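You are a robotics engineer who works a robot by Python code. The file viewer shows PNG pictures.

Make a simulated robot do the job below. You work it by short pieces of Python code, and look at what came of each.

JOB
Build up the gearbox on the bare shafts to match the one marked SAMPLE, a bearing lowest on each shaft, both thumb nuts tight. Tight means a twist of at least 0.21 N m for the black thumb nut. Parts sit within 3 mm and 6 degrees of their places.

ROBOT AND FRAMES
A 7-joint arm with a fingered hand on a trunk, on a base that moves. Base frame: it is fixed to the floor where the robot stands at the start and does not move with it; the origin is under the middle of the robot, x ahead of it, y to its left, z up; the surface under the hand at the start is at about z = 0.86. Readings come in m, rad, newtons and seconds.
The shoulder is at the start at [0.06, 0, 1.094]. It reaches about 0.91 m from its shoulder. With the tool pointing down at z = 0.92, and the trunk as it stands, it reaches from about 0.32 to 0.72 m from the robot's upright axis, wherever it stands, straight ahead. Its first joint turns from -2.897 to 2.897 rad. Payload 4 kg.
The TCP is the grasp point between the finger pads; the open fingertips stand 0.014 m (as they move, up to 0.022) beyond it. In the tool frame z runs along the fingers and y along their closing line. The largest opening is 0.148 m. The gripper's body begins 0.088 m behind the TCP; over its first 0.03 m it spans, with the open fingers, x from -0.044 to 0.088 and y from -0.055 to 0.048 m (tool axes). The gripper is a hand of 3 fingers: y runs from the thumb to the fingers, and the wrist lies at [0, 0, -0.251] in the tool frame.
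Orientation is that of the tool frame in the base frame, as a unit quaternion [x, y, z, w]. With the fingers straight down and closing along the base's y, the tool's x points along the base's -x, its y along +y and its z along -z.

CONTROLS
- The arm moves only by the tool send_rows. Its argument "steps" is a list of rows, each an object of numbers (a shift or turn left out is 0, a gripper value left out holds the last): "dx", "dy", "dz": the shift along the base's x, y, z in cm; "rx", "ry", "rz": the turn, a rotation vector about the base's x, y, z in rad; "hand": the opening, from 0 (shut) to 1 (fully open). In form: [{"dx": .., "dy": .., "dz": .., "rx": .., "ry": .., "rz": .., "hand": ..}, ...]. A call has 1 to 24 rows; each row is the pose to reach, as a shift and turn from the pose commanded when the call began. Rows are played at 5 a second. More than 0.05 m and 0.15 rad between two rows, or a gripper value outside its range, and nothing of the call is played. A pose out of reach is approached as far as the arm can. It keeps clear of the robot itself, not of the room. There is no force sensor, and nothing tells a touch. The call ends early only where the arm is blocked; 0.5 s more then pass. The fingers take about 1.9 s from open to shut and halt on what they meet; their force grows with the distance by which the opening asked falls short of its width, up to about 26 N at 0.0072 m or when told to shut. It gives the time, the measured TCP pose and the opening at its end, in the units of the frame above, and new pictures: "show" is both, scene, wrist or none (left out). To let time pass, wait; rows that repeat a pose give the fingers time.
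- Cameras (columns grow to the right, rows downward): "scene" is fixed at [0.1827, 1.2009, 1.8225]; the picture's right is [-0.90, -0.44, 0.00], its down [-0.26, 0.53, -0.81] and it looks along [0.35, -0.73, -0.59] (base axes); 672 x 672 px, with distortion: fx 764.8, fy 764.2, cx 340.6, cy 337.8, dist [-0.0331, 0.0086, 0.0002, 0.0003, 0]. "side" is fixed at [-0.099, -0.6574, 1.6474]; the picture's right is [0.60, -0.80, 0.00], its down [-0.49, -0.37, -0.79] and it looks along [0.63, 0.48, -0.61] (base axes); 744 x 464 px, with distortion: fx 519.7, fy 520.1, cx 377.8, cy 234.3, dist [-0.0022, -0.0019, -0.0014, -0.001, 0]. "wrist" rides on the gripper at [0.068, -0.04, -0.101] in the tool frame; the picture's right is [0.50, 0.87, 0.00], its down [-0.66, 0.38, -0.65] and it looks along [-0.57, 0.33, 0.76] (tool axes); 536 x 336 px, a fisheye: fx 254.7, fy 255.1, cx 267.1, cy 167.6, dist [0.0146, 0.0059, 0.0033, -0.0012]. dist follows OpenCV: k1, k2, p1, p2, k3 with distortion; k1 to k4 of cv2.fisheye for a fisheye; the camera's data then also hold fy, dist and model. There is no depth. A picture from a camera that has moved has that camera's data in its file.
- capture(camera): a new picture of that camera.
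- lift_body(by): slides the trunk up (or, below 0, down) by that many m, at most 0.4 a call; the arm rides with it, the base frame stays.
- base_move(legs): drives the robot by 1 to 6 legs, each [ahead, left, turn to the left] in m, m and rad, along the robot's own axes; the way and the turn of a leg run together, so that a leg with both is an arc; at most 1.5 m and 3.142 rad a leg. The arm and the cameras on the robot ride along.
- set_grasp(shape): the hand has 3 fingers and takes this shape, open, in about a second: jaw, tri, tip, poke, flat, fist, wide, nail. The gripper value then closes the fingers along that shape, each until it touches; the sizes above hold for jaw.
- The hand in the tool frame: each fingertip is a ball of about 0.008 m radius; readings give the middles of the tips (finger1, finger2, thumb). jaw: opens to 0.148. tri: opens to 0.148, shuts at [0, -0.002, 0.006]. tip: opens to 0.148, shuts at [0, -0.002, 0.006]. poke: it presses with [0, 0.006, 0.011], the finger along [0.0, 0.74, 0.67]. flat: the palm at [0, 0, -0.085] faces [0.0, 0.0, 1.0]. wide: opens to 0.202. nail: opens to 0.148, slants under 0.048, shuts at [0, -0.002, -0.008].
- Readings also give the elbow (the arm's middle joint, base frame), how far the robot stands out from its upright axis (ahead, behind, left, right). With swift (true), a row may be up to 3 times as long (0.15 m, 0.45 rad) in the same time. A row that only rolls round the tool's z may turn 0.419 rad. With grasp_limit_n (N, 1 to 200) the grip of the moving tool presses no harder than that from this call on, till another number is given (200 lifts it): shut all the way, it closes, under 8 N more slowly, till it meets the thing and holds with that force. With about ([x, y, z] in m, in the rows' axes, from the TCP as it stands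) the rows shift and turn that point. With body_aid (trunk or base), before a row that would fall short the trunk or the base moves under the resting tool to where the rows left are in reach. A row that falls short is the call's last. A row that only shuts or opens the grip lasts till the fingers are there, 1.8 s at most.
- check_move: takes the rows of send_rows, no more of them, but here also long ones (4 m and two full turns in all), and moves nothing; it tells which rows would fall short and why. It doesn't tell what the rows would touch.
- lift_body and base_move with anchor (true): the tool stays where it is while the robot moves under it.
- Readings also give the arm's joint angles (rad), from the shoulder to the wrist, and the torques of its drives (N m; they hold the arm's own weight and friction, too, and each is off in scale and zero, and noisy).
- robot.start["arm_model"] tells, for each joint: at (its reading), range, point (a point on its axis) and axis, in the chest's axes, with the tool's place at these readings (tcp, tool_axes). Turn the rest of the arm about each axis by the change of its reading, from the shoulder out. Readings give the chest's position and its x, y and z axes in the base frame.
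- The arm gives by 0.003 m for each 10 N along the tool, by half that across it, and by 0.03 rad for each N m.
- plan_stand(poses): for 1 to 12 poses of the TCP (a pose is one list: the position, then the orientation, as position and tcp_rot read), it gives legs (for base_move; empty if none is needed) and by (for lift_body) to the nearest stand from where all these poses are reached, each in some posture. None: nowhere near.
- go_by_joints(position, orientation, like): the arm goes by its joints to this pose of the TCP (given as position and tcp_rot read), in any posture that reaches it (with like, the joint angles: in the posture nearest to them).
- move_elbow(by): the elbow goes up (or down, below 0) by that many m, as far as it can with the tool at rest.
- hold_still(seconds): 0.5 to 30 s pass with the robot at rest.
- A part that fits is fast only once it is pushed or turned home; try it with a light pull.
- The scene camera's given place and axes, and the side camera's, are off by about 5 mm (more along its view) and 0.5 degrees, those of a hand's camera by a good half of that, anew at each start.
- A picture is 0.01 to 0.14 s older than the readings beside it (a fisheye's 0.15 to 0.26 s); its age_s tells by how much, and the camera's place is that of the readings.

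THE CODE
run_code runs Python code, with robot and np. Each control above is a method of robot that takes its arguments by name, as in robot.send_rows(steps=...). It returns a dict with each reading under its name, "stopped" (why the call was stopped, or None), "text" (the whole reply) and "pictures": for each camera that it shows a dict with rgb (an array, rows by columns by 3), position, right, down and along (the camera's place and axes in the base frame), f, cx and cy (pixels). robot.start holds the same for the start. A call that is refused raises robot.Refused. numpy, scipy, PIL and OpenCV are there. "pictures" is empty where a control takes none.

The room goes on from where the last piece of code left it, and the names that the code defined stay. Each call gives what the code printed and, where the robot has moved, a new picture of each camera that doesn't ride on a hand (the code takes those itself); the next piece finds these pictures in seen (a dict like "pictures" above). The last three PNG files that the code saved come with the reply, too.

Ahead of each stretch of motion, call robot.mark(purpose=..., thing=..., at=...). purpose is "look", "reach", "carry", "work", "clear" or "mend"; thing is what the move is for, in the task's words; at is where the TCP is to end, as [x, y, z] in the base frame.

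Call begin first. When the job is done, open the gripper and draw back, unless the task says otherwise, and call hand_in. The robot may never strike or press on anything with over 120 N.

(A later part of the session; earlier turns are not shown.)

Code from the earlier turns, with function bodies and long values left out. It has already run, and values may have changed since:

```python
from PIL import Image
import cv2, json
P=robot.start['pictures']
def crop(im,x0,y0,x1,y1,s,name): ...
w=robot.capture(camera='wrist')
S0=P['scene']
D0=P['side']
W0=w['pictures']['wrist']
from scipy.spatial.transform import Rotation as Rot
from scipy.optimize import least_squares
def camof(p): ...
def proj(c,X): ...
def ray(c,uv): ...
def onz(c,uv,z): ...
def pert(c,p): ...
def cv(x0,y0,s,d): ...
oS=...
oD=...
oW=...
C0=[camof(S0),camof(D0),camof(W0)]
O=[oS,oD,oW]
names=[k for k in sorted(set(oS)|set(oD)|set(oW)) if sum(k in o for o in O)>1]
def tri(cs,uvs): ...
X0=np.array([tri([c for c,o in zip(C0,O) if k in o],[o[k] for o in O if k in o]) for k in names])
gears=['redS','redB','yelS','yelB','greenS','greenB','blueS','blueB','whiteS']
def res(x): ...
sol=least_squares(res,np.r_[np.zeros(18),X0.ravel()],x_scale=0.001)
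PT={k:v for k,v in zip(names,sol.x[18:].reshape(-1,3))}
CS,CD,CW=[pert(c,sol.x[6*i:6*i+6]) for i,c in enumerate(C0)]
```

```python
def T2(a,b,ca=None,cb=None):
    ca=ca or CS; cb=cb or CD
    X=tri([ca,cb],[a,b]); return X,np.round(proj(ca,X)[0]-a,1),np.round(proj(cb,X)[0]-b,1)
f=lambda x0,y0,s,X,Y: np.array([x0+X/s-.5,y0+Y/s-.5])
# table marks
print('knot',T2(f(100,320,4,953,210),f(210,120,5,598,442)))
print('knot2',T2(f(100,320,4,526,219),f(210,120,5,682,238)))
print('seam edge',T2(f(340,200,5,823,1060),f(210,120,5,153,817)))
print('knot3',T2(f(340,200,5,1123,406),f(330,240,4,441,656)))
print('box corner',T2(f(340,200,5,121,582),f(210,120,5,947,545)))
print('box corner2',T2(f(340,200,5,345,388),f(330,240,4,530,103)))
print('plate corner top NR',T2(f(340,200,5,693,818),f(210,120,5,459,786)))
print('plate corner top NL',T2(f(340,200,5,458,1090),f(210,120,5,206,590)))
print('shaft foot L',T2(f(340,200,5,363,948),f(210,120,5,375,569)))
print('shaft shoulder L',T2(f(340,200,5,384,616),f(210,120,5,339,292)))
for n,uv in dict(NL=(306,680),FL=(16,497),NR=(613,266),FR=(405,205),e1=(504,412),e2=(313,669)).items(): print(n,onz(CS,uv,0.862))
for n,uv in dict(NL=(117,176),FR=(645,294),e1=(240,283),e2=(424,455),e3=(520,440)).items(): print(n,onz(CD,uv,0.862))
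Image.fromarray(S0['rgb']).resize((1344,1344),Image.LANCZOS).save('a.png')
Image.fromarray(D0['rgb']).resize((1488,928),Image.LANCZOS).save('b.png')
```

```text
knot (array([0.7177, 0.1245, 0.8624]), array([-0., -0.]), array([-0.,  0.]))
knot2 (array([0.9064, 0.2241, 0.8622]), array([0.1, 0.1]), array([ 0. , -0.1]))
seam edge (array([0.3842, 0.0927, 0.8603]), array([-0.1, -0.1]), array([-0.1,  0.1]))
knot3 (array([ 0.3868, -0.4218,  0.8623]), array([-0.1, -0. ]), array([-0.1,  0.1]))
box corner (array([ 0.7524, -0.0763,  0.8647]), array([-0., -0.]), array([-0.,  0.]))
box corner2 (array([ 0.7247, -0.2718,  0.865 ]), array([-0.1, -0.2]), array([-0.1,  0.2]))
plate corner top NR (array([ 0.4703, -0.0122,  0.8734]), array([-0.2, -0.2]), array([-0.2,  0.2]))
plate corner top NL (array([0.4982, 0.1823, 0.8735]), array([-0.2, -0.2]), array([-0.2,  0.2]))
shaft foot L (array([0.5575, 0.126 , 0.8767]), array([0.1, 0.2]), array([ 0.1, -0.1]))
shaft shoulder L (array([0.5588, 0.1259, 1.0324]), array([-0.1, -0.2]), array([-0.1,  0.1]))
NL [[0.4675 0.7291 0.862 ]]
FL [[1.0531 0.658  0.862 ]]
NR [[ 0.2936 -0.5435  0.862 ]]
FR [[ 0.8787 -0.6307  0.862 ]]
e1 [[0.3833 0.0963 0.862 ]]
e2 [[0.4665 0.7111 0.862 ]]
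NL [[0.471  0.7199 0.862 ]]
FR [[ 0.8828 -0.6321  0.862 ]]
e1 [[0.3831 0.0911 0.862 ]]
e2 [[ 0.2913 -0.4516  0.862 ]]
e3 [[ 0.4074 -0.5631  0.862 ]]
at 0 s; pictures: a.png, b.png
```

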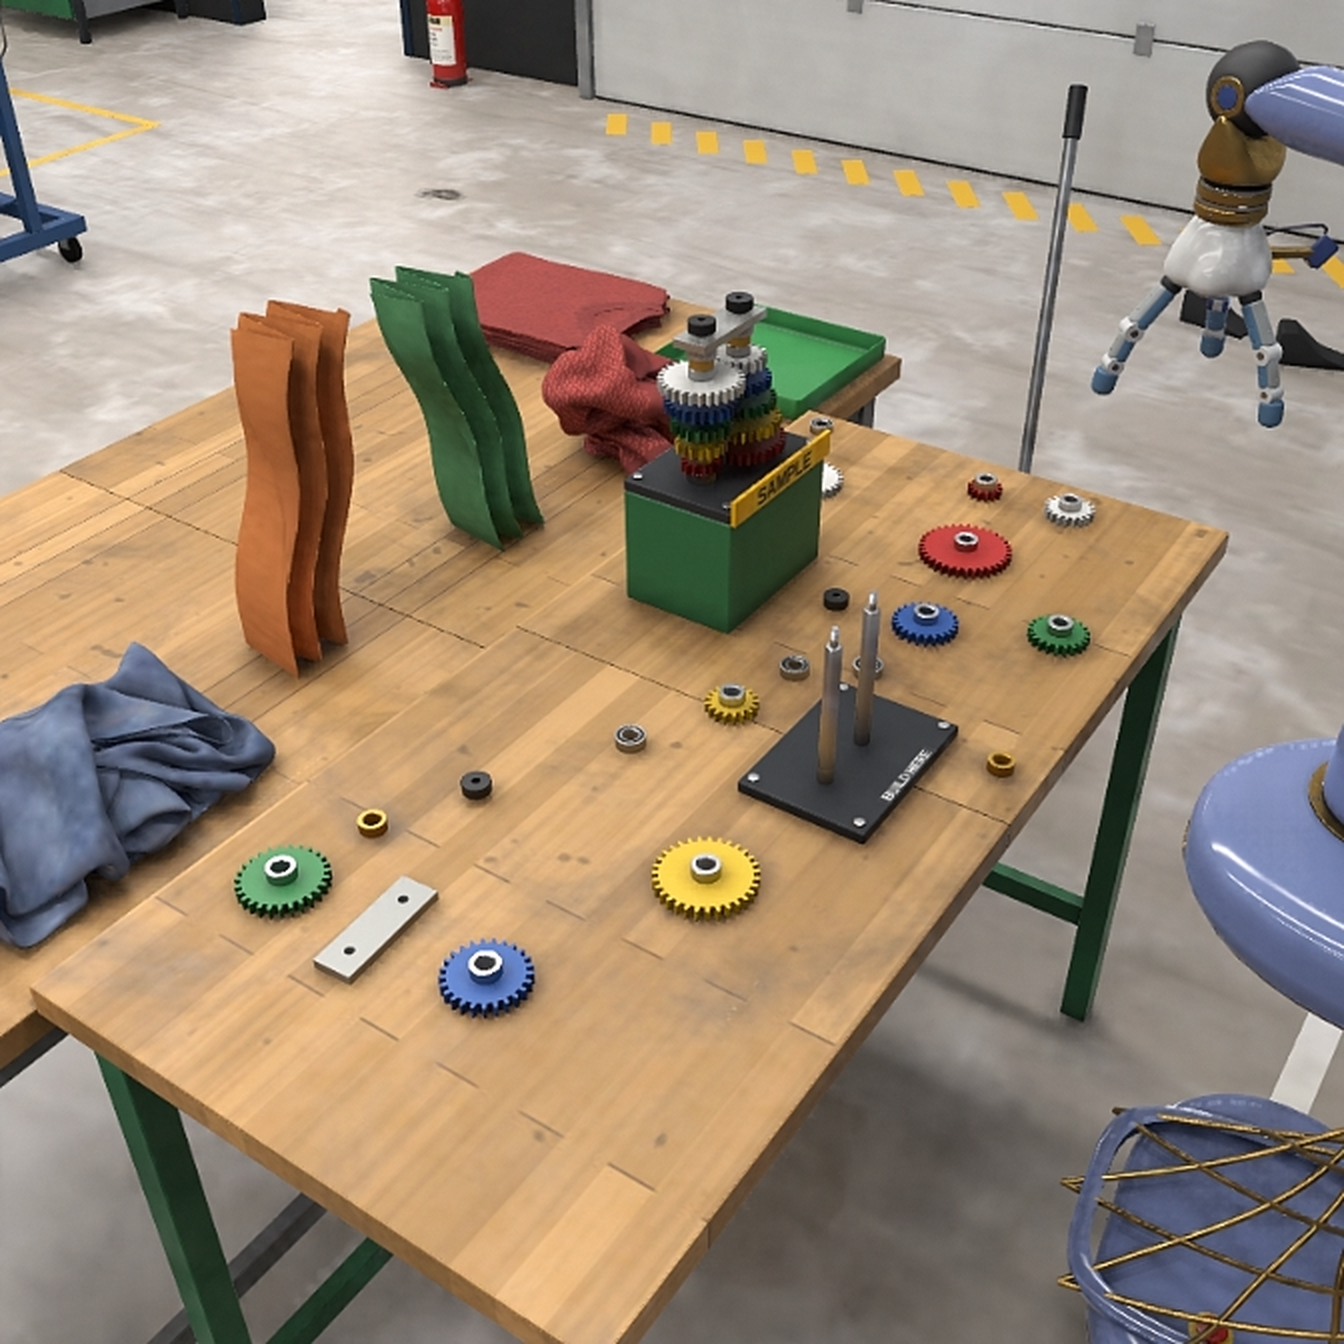

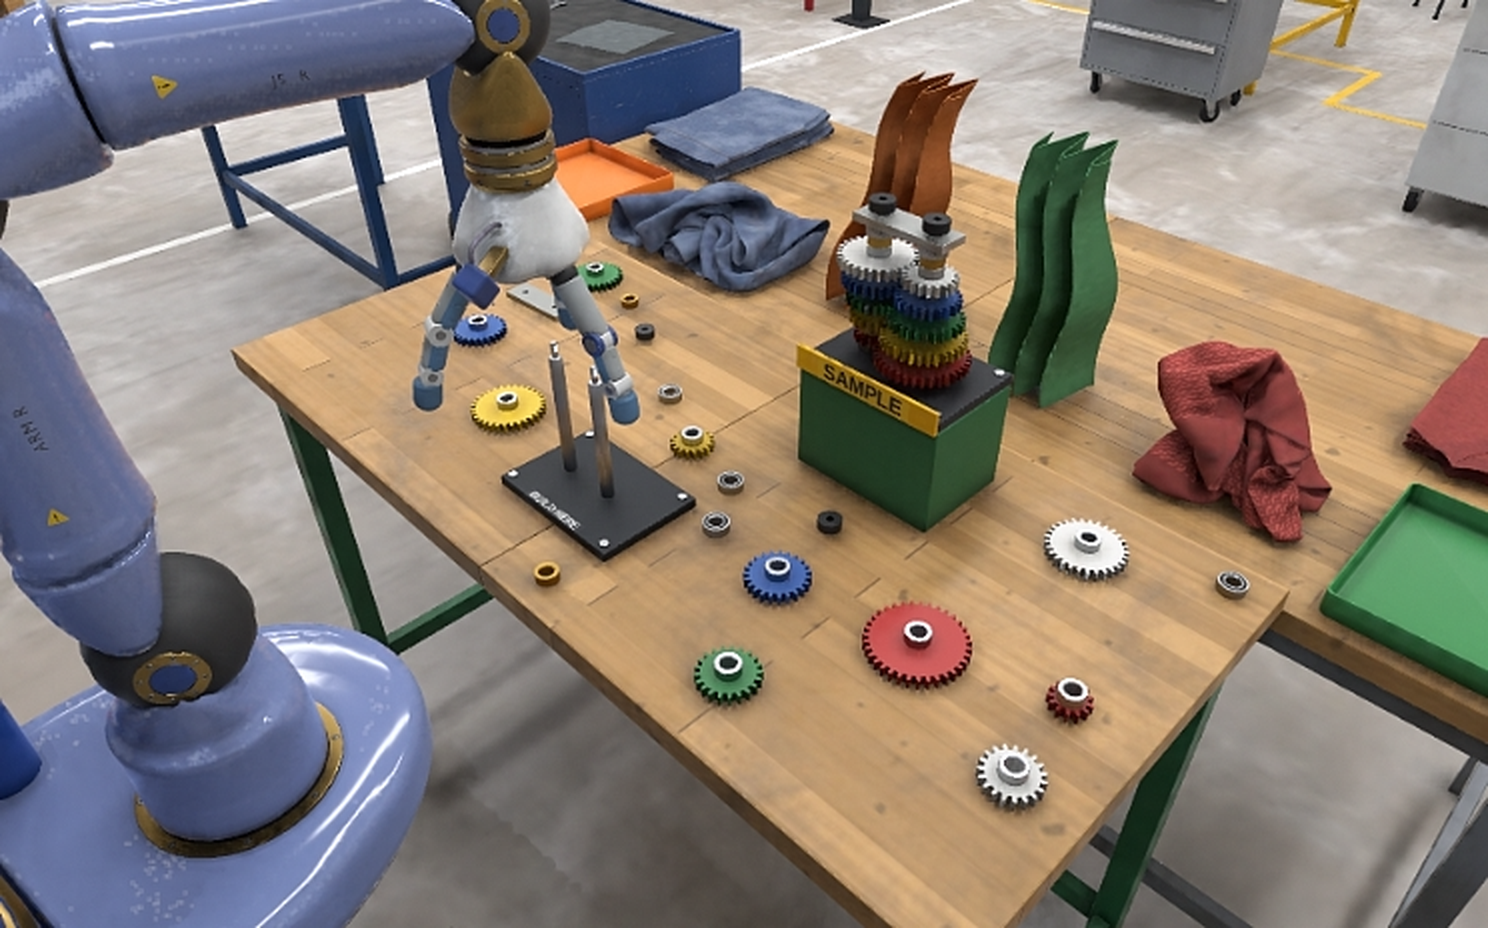

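```python
for z in (0.80,0.84,0.88,0.92):
    print(z,'scene',onz(CS,[(592,425),(597,405),(610,385),(630,373),(660,370),(600,455),(625,485),(660,508)],z)[:,:2].round(3).tolist())
    print(z,'side',onz(CD,[(150,312),(185,318),(205,335),(215,365),(208,400),(185,445)],z)[:,:2].round(3).tolist())
    print(z,'wrist',onz(CW,[(352,10),(370,33),(395,47),(425,54),(455,48),(480,33),(500,12)],z)[:,:2].round(3).tolist())
q=[0,1,0,0]
def pose(p,z=None): return [float(p[0]),float(p[1]),float(z if z else p[2])]+q
for nm in ('brg4','whiteB','greenB','bush2'):
    try:
        r=robot.plan_stand(poses=[pose(PT[nm],0.88),pose(PT[nm],0.95),pose(PT['tipL'],1.1),pose(PT['tipR'],1.1)]); print(nm,r['text'])
    except Exception as e: print(nm,e)
```

```text
0.8 scene [[0.229, -0.013], [0.232, -0.078], [0.22, -0.154], [0.188, -0.214], [0.131, -0.253], [0.199, 0.065], [0.144, 0.122], [0.079, 0.151]]
0.8 side [[0.237, 0.238], [0.273, 0.161], [0.268, 0.086], [0.23, 0.005], [0.169, -0.049], [0.086, -0.091]]
0.8 wrist [[0.209, -0.0], [0.225, 0.062], [0.212, 0.13], [0.174, 0.205], [0.104, 0.262], [0.022, 0.294], [-0.065, 0.303]]
0.84 scene [[0.228, 0.035], [0.23, -0.028], [0.218, -0.101], [0.188, -0.159], [0.133, -0.196], [0.199, 0.109], [0.145, 0.165], [0.083, 0.192]]
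0.84 side [[0.221, 0.196], [0.255, 0.122], [0.251, 0.051], [0.214, -0.026], [0.156, -0.078], [0.077, -0.117]]
0.84 wrist [[0.213, -0.013], [0.227, 0.044], [0.215, 0.108], [0.18, 0.177], [0.116, 0.23], [0.04, 0.259], [-0.041, 0.268]]
0.88 scene [[0.226, 0.082], [0.228, 0.022], [0.217, -0.048], [0.188, -0.103], [0.136, -0.139], [0.198, 0.154], [0.147, 0.207], [0.088, 0.234]]
0.88 side [[0.205, 0.154], [0.237, 0.084], [0.233, 0.016], [0.198, -0.057], [0.143, -0.107], [0.068, -0.144]]
0.88 wrist [[0.216, -0.026], [0.229, 0.027], [0.218, 0.085], [0.186, 0.149], [0.127, 0.197], [0.057, 0.224], [-0.017, 0.232]]
0.92 scene [[0.224, 0.13], [0.226, 0.072], [0.216, 0.005], [0.188, -0.048], [0.138, -0.082], [0.197, 0.198], [0.149, 0.249], [0.092, 0.275]]
0.92 side [[0.189, 0.112], [0.22, 0.045], [0.216, -0.019], [0.183, -0.088], [0.131, -0.135], [0.059, -0.171]]
0.92 wrist [[0.219, -0.039], [0.231, 0.01], [0.222, 0.063], [0.192, 0.121], [0.138, 0.165], [0.074, 0.19], [0.007, 0.197]]
brg4 legs: None
by: None
whiteB legs: [[0.375, -0.15, 0.0]]
by: -0.2
greenB legs: [[0.45, 0.3, 0.0], [0.0, 0.0, 0.262]]
by: -0.2
bush2 legs: [[0.45, 0.225, 0.0], [0.0, 0.0, 0.262]]
by: -0.2
at 0 s; pictures: scene, side
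```

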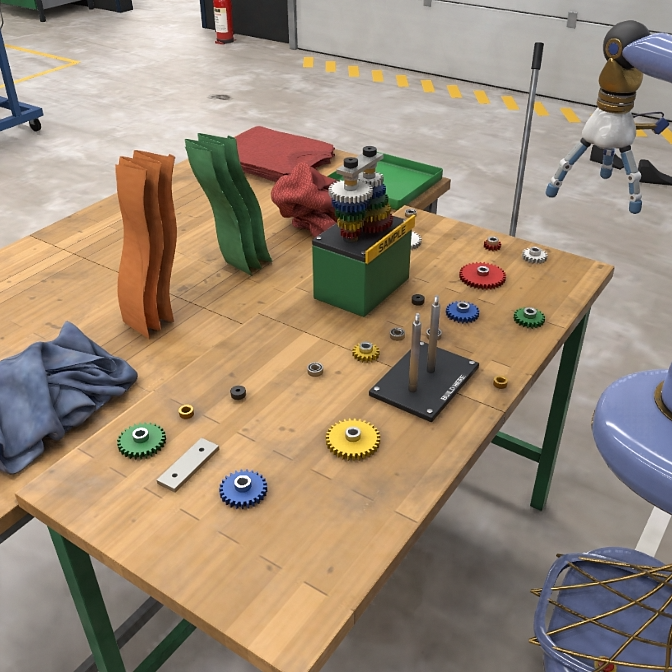

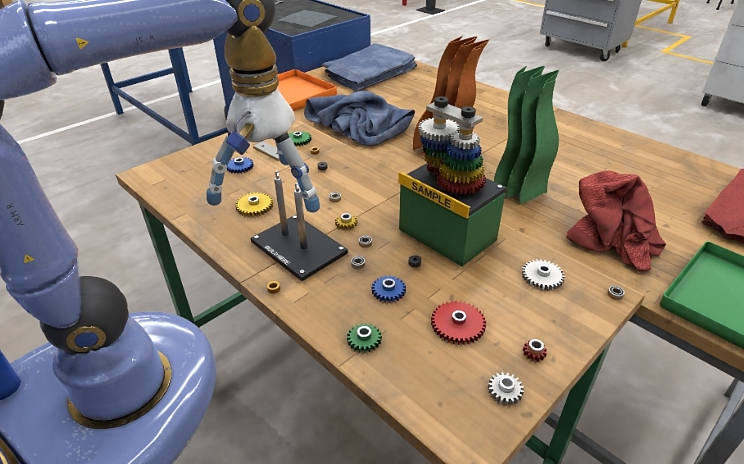

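```python
crop(S0['rgb'],480,330,672,672,4,'a.png')
crop(W0['rgb'],280,0,536,120,5,'b.png')
crop(D0['rgb'],0,270,260,464,4,'c.png')
```

```text
at 0 s; pictures: a.png, b.png, c.png
```

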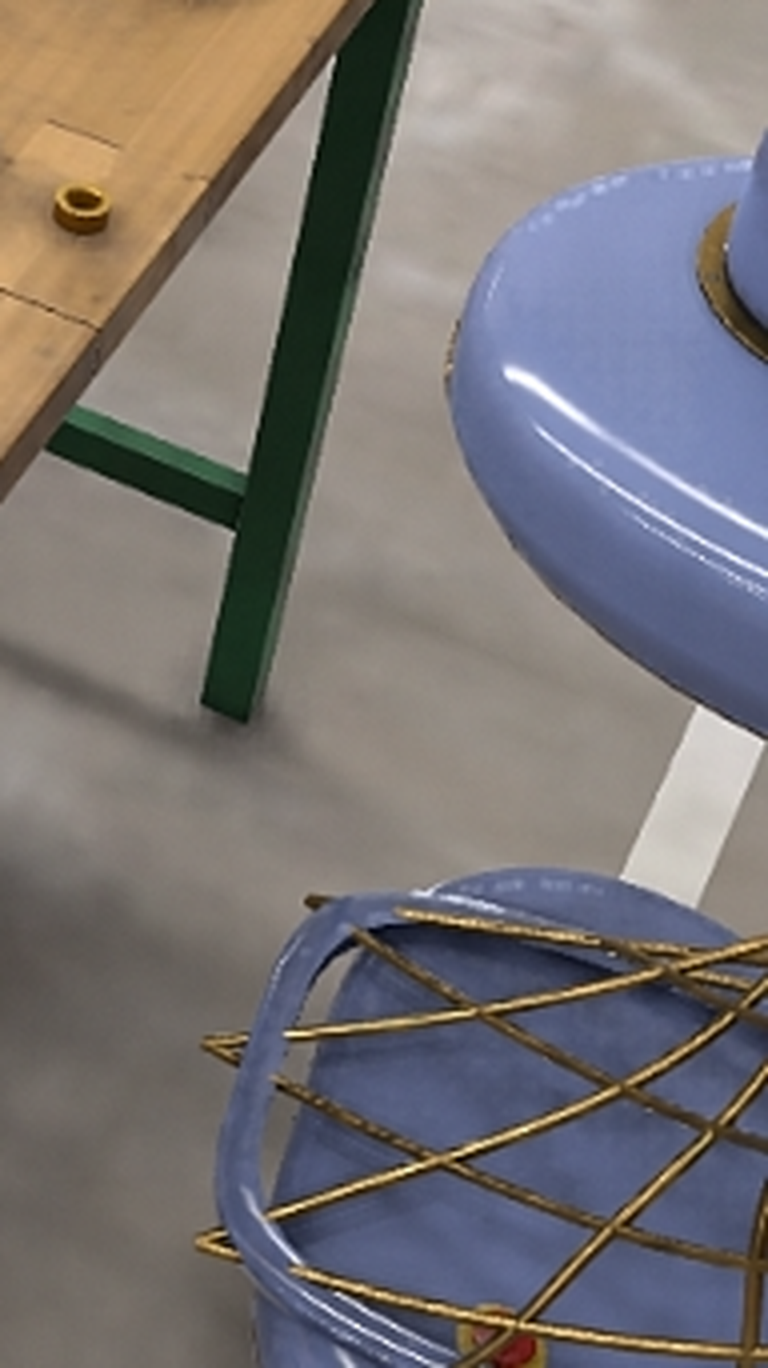

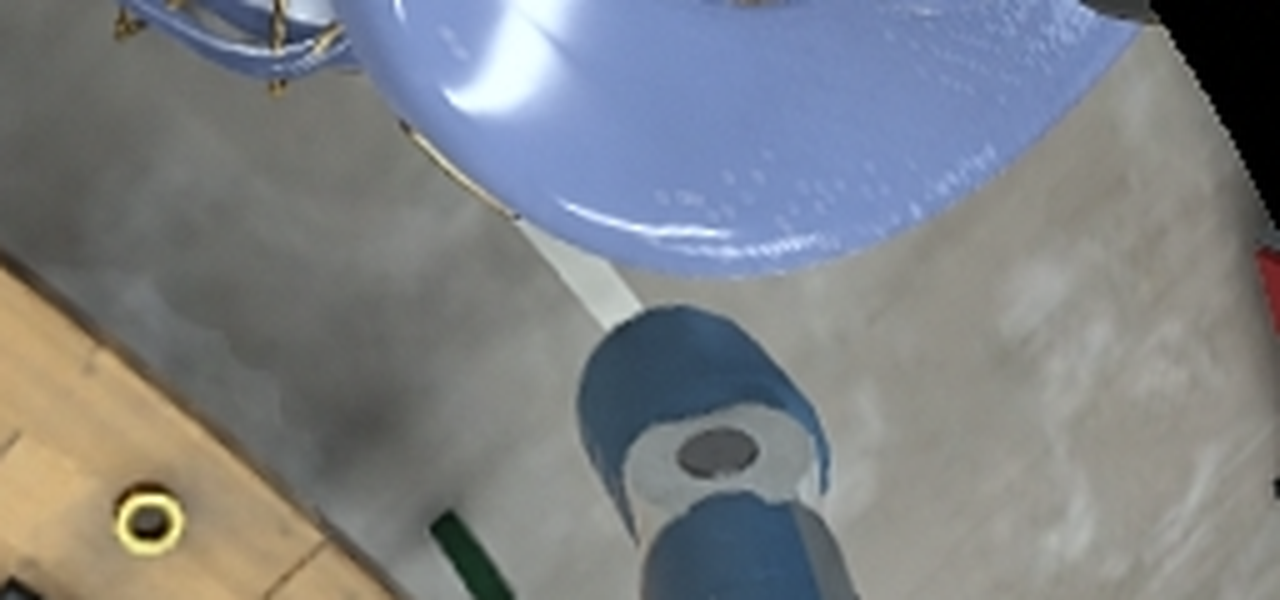

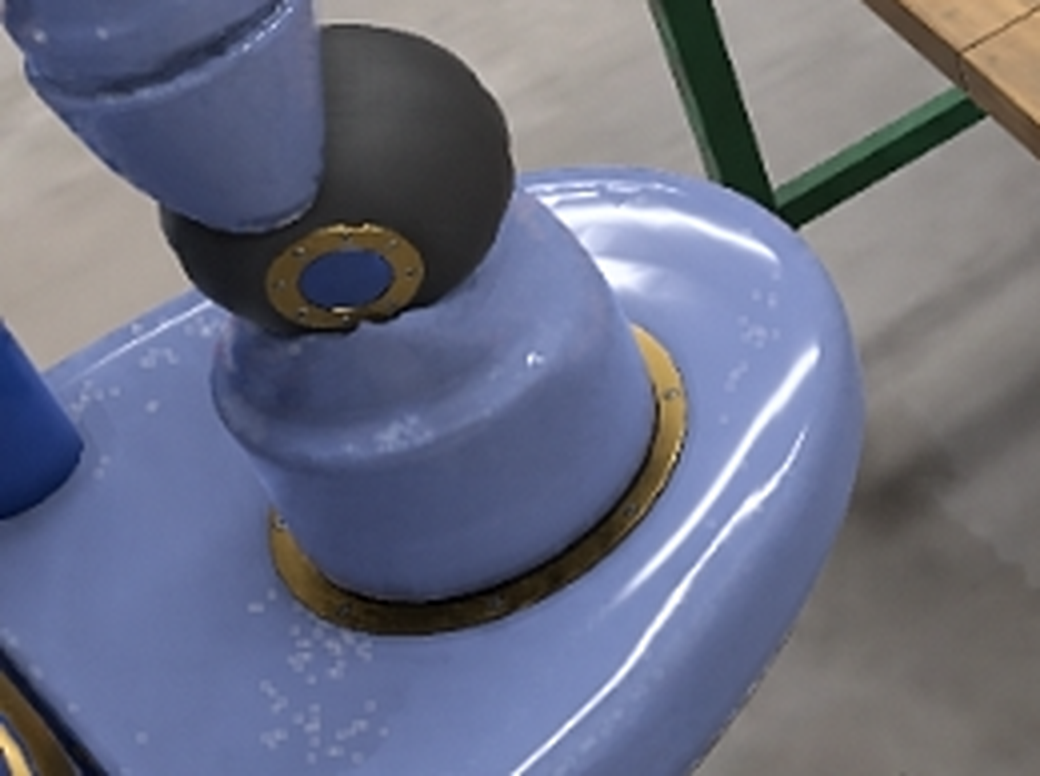

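```python
sil=[(CS,f(480,330,4,*p)) for p in [(740,157),(650,165),(560,192),(500,240),(465,305),(451,390),(465,460),(510,540),(580,620),(690,700),(760,738)]]
sil+=[(CW,f(280,0,5,*p)) for p in [(335,10),(360,65),(400,120),(520,215),(620,262),(720,278),(830,262),(950,208),(1060,115),(1130,35)]]
sil+=[(CD,f(0,270,4,*p)) for p in [(60,365),(190,290),(530,173),(600,165),(700,177),(790,225),(845,305),(863,420),(845,520),(795,625),(700,760)]]
def sq(p,X):
    cx,cy,cz,a,b,c,e1,e2=p
    return ((np.abs((X[...,0]-cx)/a)**e2+np.abs((X[...,1]-cy)/b)**e2)**(e1/e2)+np.abs((X[...,2]-cz)/c)**e1)**(1/e1)
ts=np.linspace(0.2,1.9,3400)
RR=np.array([c['t']+ts[:,None]*ray(c,uv)[0] for c,uv in sil])
r=least_squares(lambda p: sq(p,RR).min(1)-1,[0,0.02,0.87,0.228,0.19,0.06,2.5,2.5])
print(r.x,r.fun.round(3))
print('basket',T2(f(480,330,4,205,1045),f(280,0,5,120,35),CS,CW),T2(f(480,330,4,198,1243),f(280,0,5,278,92),CS,CW))
print('leg foot',onz(CS,f(480,330,4,228,715),0), 'pole',onz(CS,(513,235),0.5),onz(CS,(513,235),0.2))
# gear overlays
def circ(c,r,z,n=90,a0=0,a1=2*np.pi):
    t=np.linspace(a0,a1,n); return np.stack([c[0]+r*np.cos(t),c[1]+r*np.sin(t),np.full(n,z)],1)
def overlay(img,c,box,s,curves,name=None,pts=()):
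    x0,y0,x1,y1=[int(v) for v in box]
    pad=200; im=np.pad(img,((pad,pad),(pad,pad),(0,0)))
    im=np.array(Image.fromarray(im[y0+pad:y1+pad,x0+pad:x1+pad]).resize((int((x1-x0)*s),int((y1-y0)*s)),Image.LANCZOS))
    for cu in curves:
        col=(255,0,255)
        if isinstance(cu,tuple): cu,col=cu
        uv=(proj(c,cu)+.5-[x0,y0])*s-.5
        cv2.polylines(im,[np.round(uv*16).astype(np.int32)],False,col,1,cv2.LINE_AA,4)
    for p in pts:
        uv=(proj(c,p)[0]+.5-[x0,y0])*s-.5; cv2.circle(im,(int(round(uv[0])),int(round(uv[1]))),2,(0,255,255),-1)
    if name: Image.fromarray(im).save(name)
    return im
def tile(ims,n,name):
    h=max(i.shape[0] for i in ims);w=max(i.shape[1] for i in ims)
    rows=(len(ims)+n-1)//n; T=np.zeros((h*rows,w*n,3),np.uint8)
    for k,i in enumerate(ims): T[k//n*h:k//n*h+i.shape[0],k%n*w:k%n*w+i.shape[1]]=i
    Image.fromarray(T).save(name)
NT=dict(redS=12,redB=36,yelS=16,yelB=32,greenS=20,greenB=28,blueS=22,blueB=26,whiteS=18,whiteB=30)
for nm,img,c in (('a.png',S0['rgb'],CS),('b.png',D0['rgb'],CD)):
    ims=[]
    for k,n in NT.items():
        u=proj(c,PT[k])[0]
        ims.append(overlay(img,c,(u[0]-32,u[1]-22,u[0]+32,u[1]+30),6,[circ(PT[k],0.0015*n+0.003,0.874),circ(PT[k],0.014,0.8853)]))
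    tile(ims,4,nm)
```

```text
[-0.0056  0.0375  0.8771  0.235   0.1738  0.06    4.0278  2.0551] [-0.003  0.003  0.008  0.002  0.001 -0.007 -0.014 -0.015  0.001  0.009  0.011 -0.004  0.001  0.001 -0.004 -0.001  0.003  0.004  0.004 -0.005  0.001 -0.002
 -0.007 -0.007  0.003  0.006  0.007  0.011  0.    -0.001 -0.006 -0.001]
basket (array([ 0.2671, -0.0008,  0.259 ]), array([0.4, 0.1]), array([-0.1,  0.2])) (array([0.2351, 0.1322, 0.2621]), array([1. , 0.3]), array([-0.3,  0.4]))
leg foot [[ 0.3437 -0.5037  0.    ]] pole [[ 0.6994 -1.2677  0.5   ]] [[ 0.8163 -1.8285  0.2   ]]
at 0 s; pictures: a.png, b.png
```

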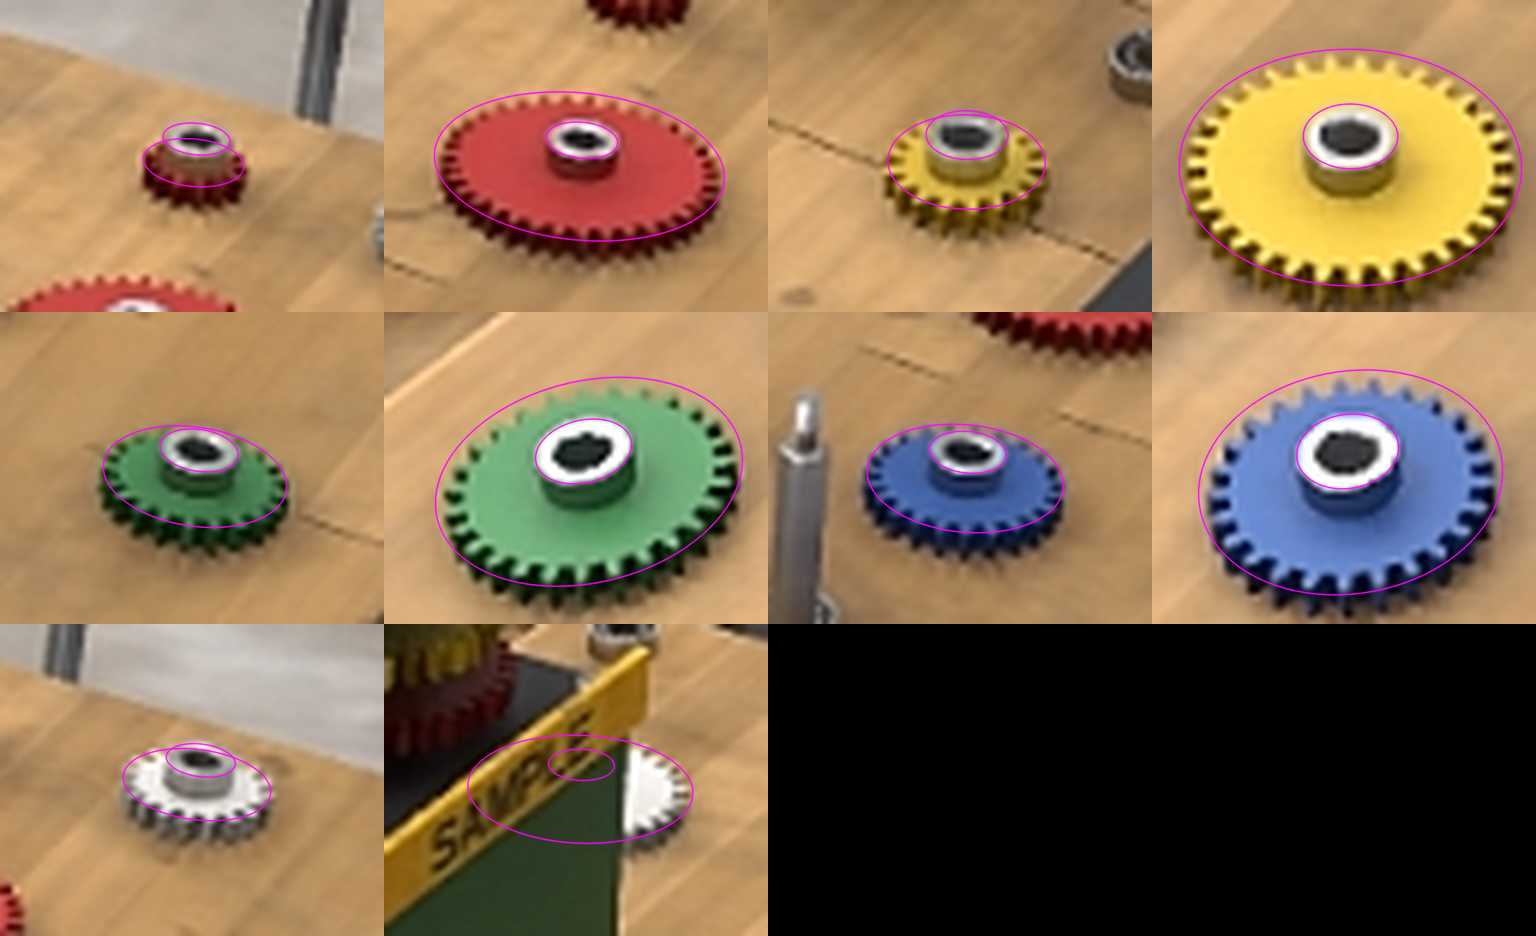

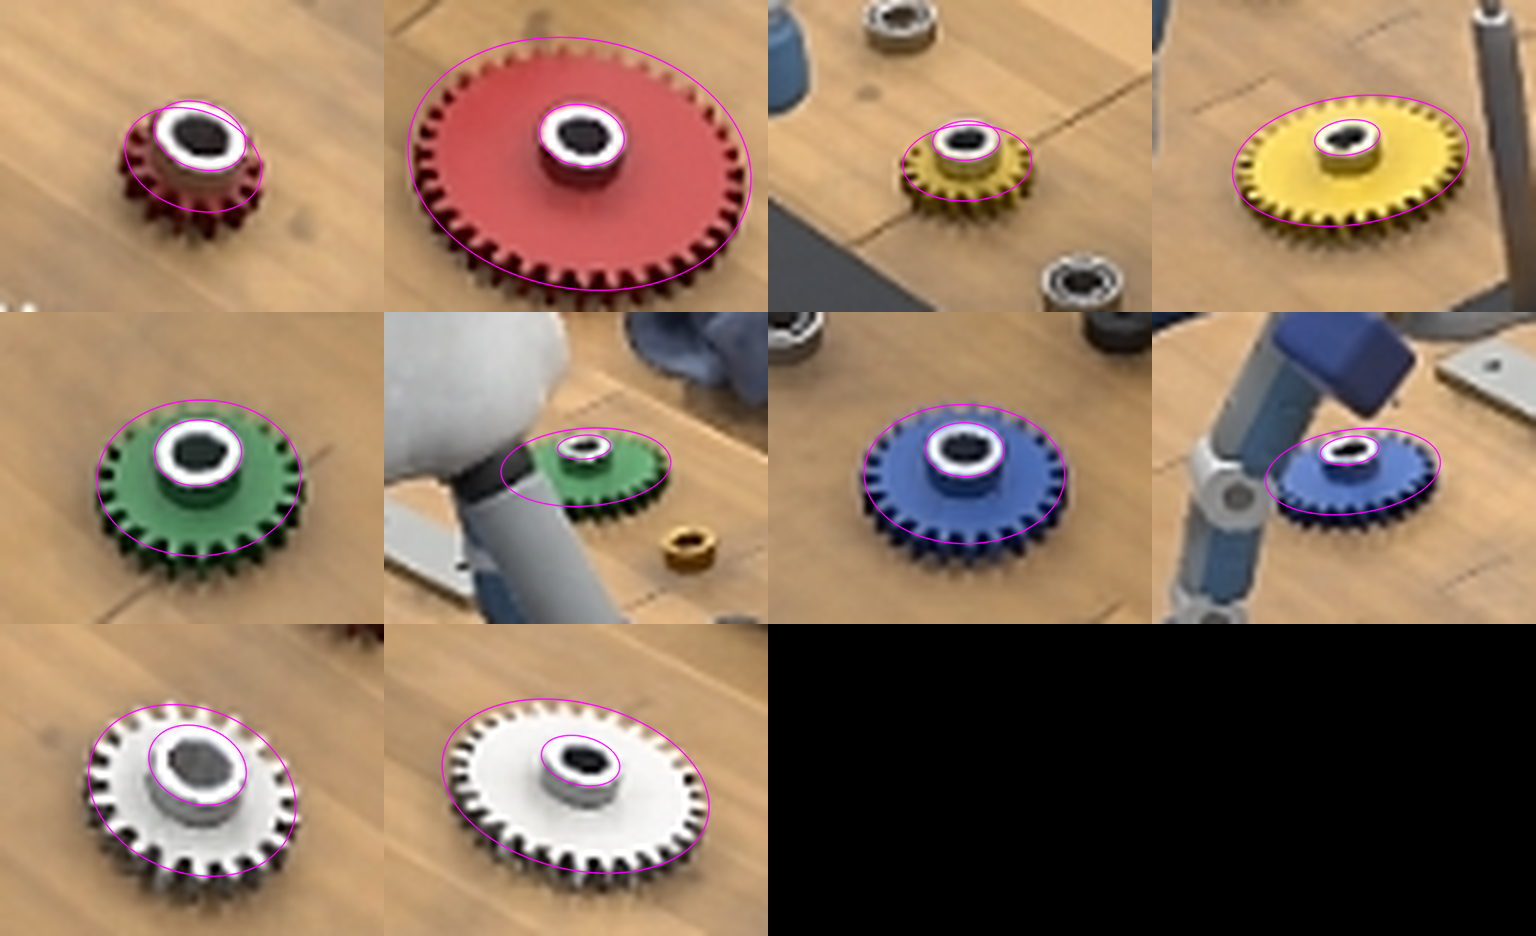

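```python
from scipy.ndimage import map_coordinates
def samp(img,c,X):
    uv=proj(c,X); return np.stack([map_coordinates(img[...,i].astype(float),[uv[:,1],uv[:,0]],order=1,mode='nearest') for i in range(3)],1)
def rect(img,c,ctr,z,half,res=0.0003):
    g=np.arange(-half,half,res); Y,X=np.meshgrid(-g,-g) # rows: -x, cols: -y (view from above, robot at the bottom)
    W=np.stack([ctr[0]+X.ravel(),ctr[1]+Y.ravel(),np.full(X.size,z)],1)
    uv=proj(c,W).astype(np.float32).reshape(len(g),len(g),2)
    return cv2.remap(img,uv[...,0],uv[...,1],cv2.INTER_CUBIC)
t=np.linspace(0,2*np.pi,720,endpoint=False)
for k,n in NT.items():
    out=[]
    for img,c in ((S0['rgb'],CS),(D0['rgb'],CD),(W0['rgb'],CW)):
        best=(0,)
        for r_ in np.arange(0.0015*n-0.004,0.0015*n+0.003,0.0005):
            v=samp(img,c,np.stack([PT[k][0]+r_*np.cos(t),PT[k][1]+r_*np.sin(t),np.full(720,0.8735)],1))
            F=np.abs(np.fft.rfft(v,axis=0)).sum(1)/720; j=n-4+np.argmax(F[n-4:n+5])
            if F[j]>best[0]: best=(round(F[j],1),int(j),round(r_,4))
        out.append(best)
    print(k,out)
ims=[]
for img,c,box in ((S0['rgb'],CS,(320,138,405,250)),(D0['rgb'],CD,(410,90,495,202))):
    cur=[]
    zp=1.199-0.183
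    for p,ks in ((PT['smpL'],['redS','yelS','greenS','blueB','whiteB']),(PT['smpR'],['redB','yelB','greenB','blueS','whiteS'])):
        a=np.arctan2(*(c['t']-p)[[1,0]])
        for i,k in enumerate(ks):
            cur.append(circ(p,0.0014*NT[k]+0.005,zp+0.024+0.024*i,a0=a-1.7,a1=a+1.7))
        for z in (0.132,0.144,0.156): cur.append((circ(p,0.015,zp+z,a0=a-1.7,a1=a+1.7),(0,255,255)))
    ims.append(overlay(img,c,box,9,cur))
tile(ims,2,'a.png')
tile([rect(D0['rgb'],CD,PT[k],0.8735,0.062,0.0004) for k in NT]+[rect(S0['rgb'],CS,PT[k],0.8735,0.062,0.0004) for k in NT],5,'b.png')
```

```text
redS [(np.float64(20.2), 13, np.float64(0.0195)), (np.float64(35.3), 8, np.float64(0.0155)), (np.float64(28.1), 8, np.float64(0.0165))]
redB [(np.float64(26.4), 34, np.float64(0.0515)), (np.float64(45.2), 35, np.float64(0.0515)), (np.float64(25.3), 34, np.float64(0.0515))]
yelS [(np.float64(45.2), 17, np.float64(0.025)), (np.float64(31.3), 16, np.float64(0.0245)), (np.float64(21.0), 16, np.float64(0.025))]
yelB [(np.float64(91.2), 31, np.float64(0.0455)), (np.float64(43.3), 31, np.float64(0.0455)), (np.float64(16.7), 30, np.float64(0.046))]
greenS [(np.float64(25.6), 20, np.float64(0.031)), (np.float64(51.7), 21, np.float64(0.0305)), (np.float64(36.7), 21, np.float64(0.03))]
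greenB [(np.float64(62.4), 27, np.float64(0.039)), (np.float64(11.8), 26, np.float64(0.0405)), (np.float64(2.4), 24, np.float64(0.0405))]
blueS [(np.float64(27.1), 22, np.float64(0.034)), (np.float64(39.3), 22, np.float64(0.034)), (np.float64(31.5), 22, np.float64(0.0335))]
blueB [(np.float64(57.6), 25, np.float64(0.036)), (np.float64(19.3), 24, np.float64(0.036)), (np.float64(4.5), 24, np.float64(0.039))]
whiteS [(np.float64(34.9), 19, np.float64(0.0285)), (np.float64(119.3), 19, np.float64(0.027)), (np.float64(72.9), 19, np.float64(0.028))]
whiteB [(np.float64(16.6), 27, np.float64(0.0445)), (np.float64(60.8), 28, np.float64(0.041)), (np.float64(0.9), 30, np.float64(0.0425))]
at 0 s; pictures: a.png, b.png
```

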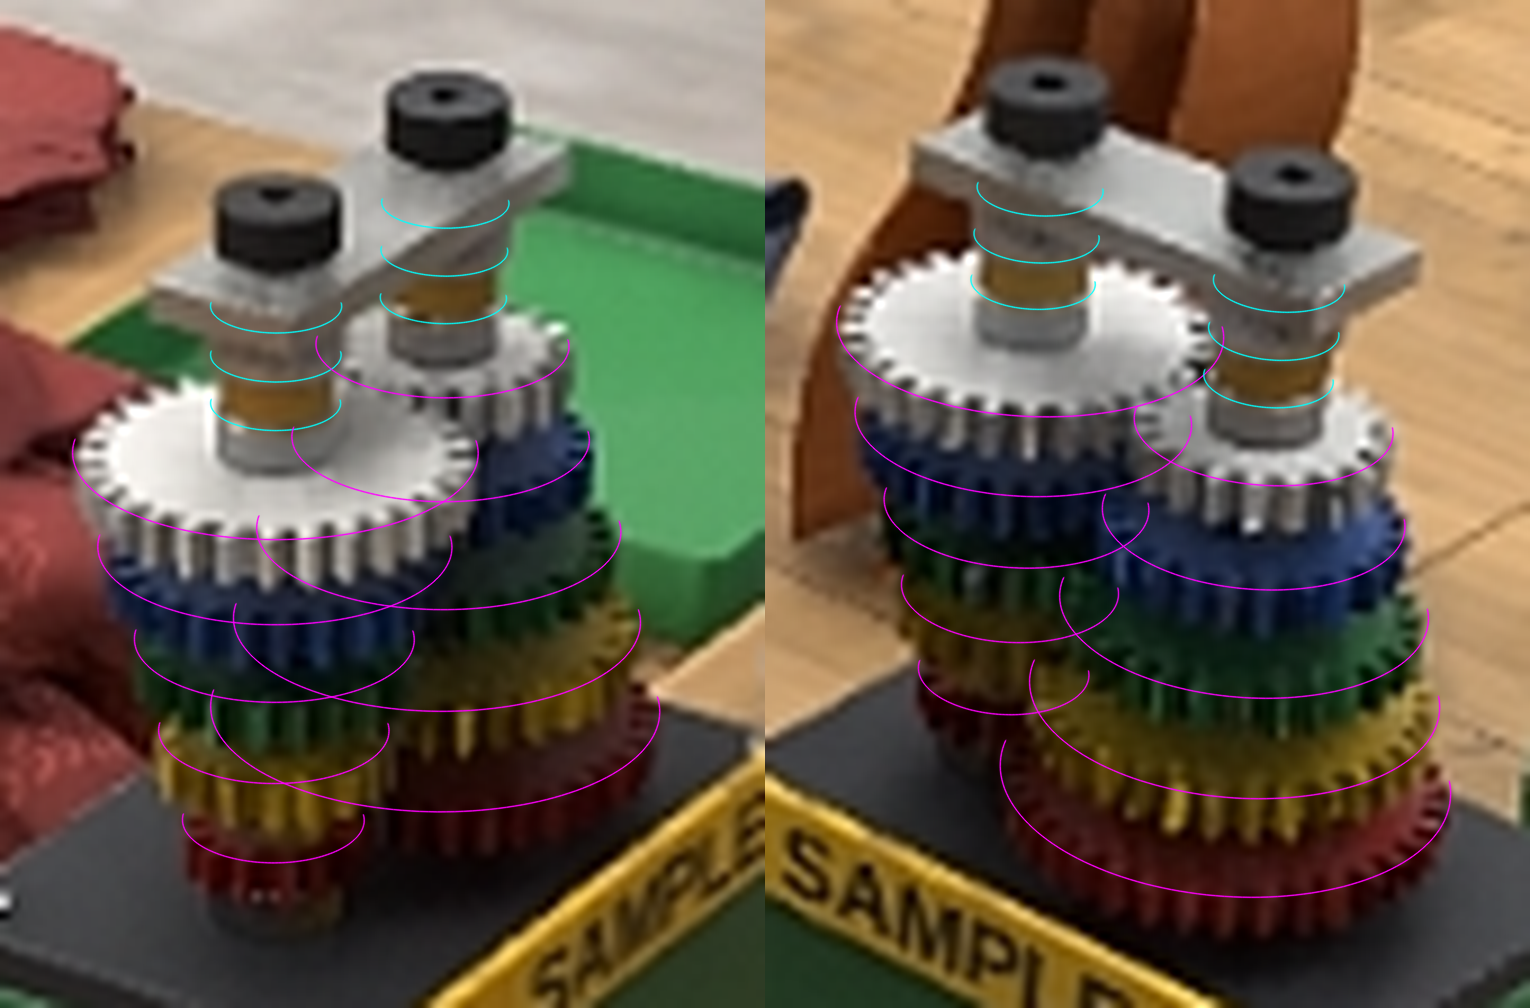

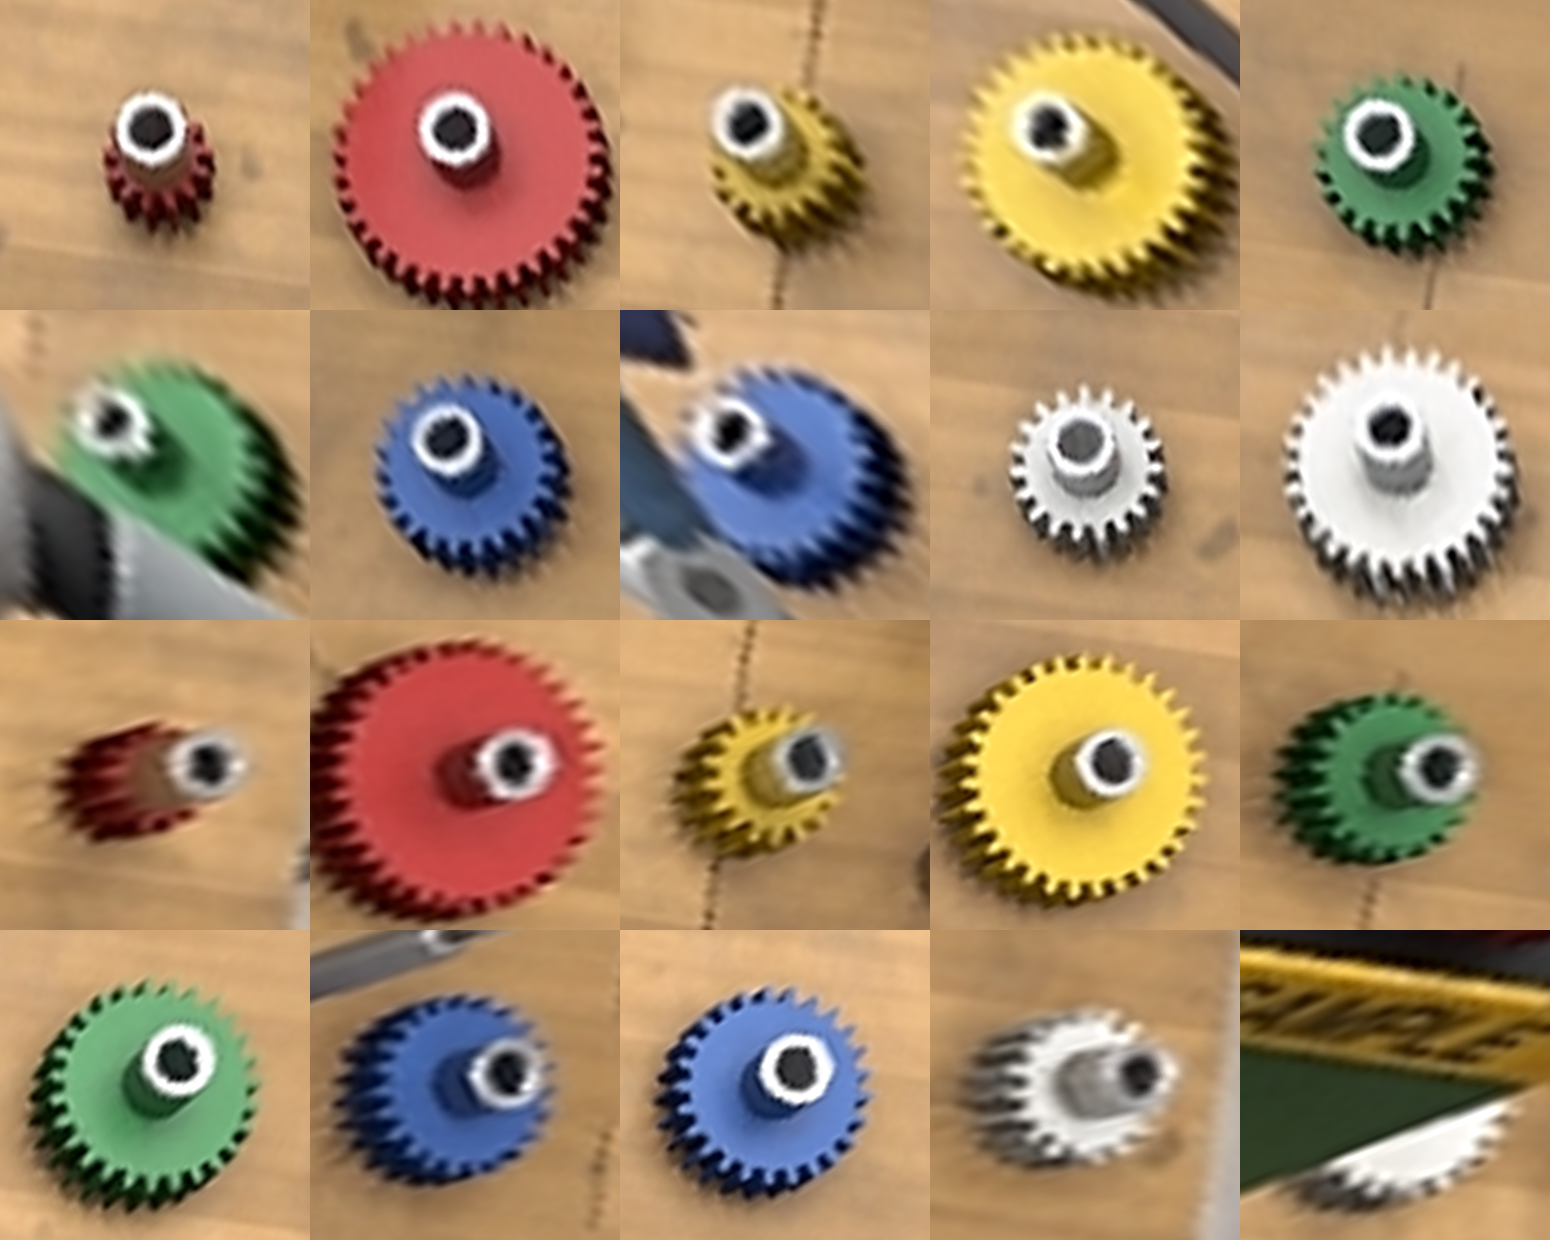

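```python
NT=dict(redS=13,redB=35,yelS=17,yelB=31,greenS=21,greenB=27,blueS=23,blueB=25,whiteS=19,whiteB=29)
# average a few pictures against grain
def avg(cam,n=4):
    ps=[robot.capture(camera=cam)['pictures'][cam] for _ in range(n)]
    p=dict(ps[-1]); p['rgb']=np.round(np.mean([q['rgb'] for q in ps],0)).astype(np.uint8); return p
SA=avg('scene'); DA=avg('side')
def gam(im,g=0.6): return (255*(im/255.)**g).astype(np.uint8)
ims=[]
for img,c,box in ((SA['rgb'],CS,(322,178,398,228)),(DA['rgb'],CD,(414,120,490,170))):
    cur=[]
    for p in (PT['smpL'],PT['smpR']):
        a=np.arctan2(*(c['t']-p)[[1,0]])
        for r_,col in ((0.037,(0,255,255)),(0.040,(255,0,255))):
            for s in (-1,1):
                e=p[:2]+r_*np.array([np.cos(a+s*np.pi/2),np.sin(a+s*np.pi/2)])
                cur.append((np.array([[*e,zp+0.084],[*e,zp+0.095]]),col))
    ims.append(overlay(gam(img),c,box,16,cur))
tile(ims,1,'a.png')
```

```text
at 0 s; pictures: a.png
```

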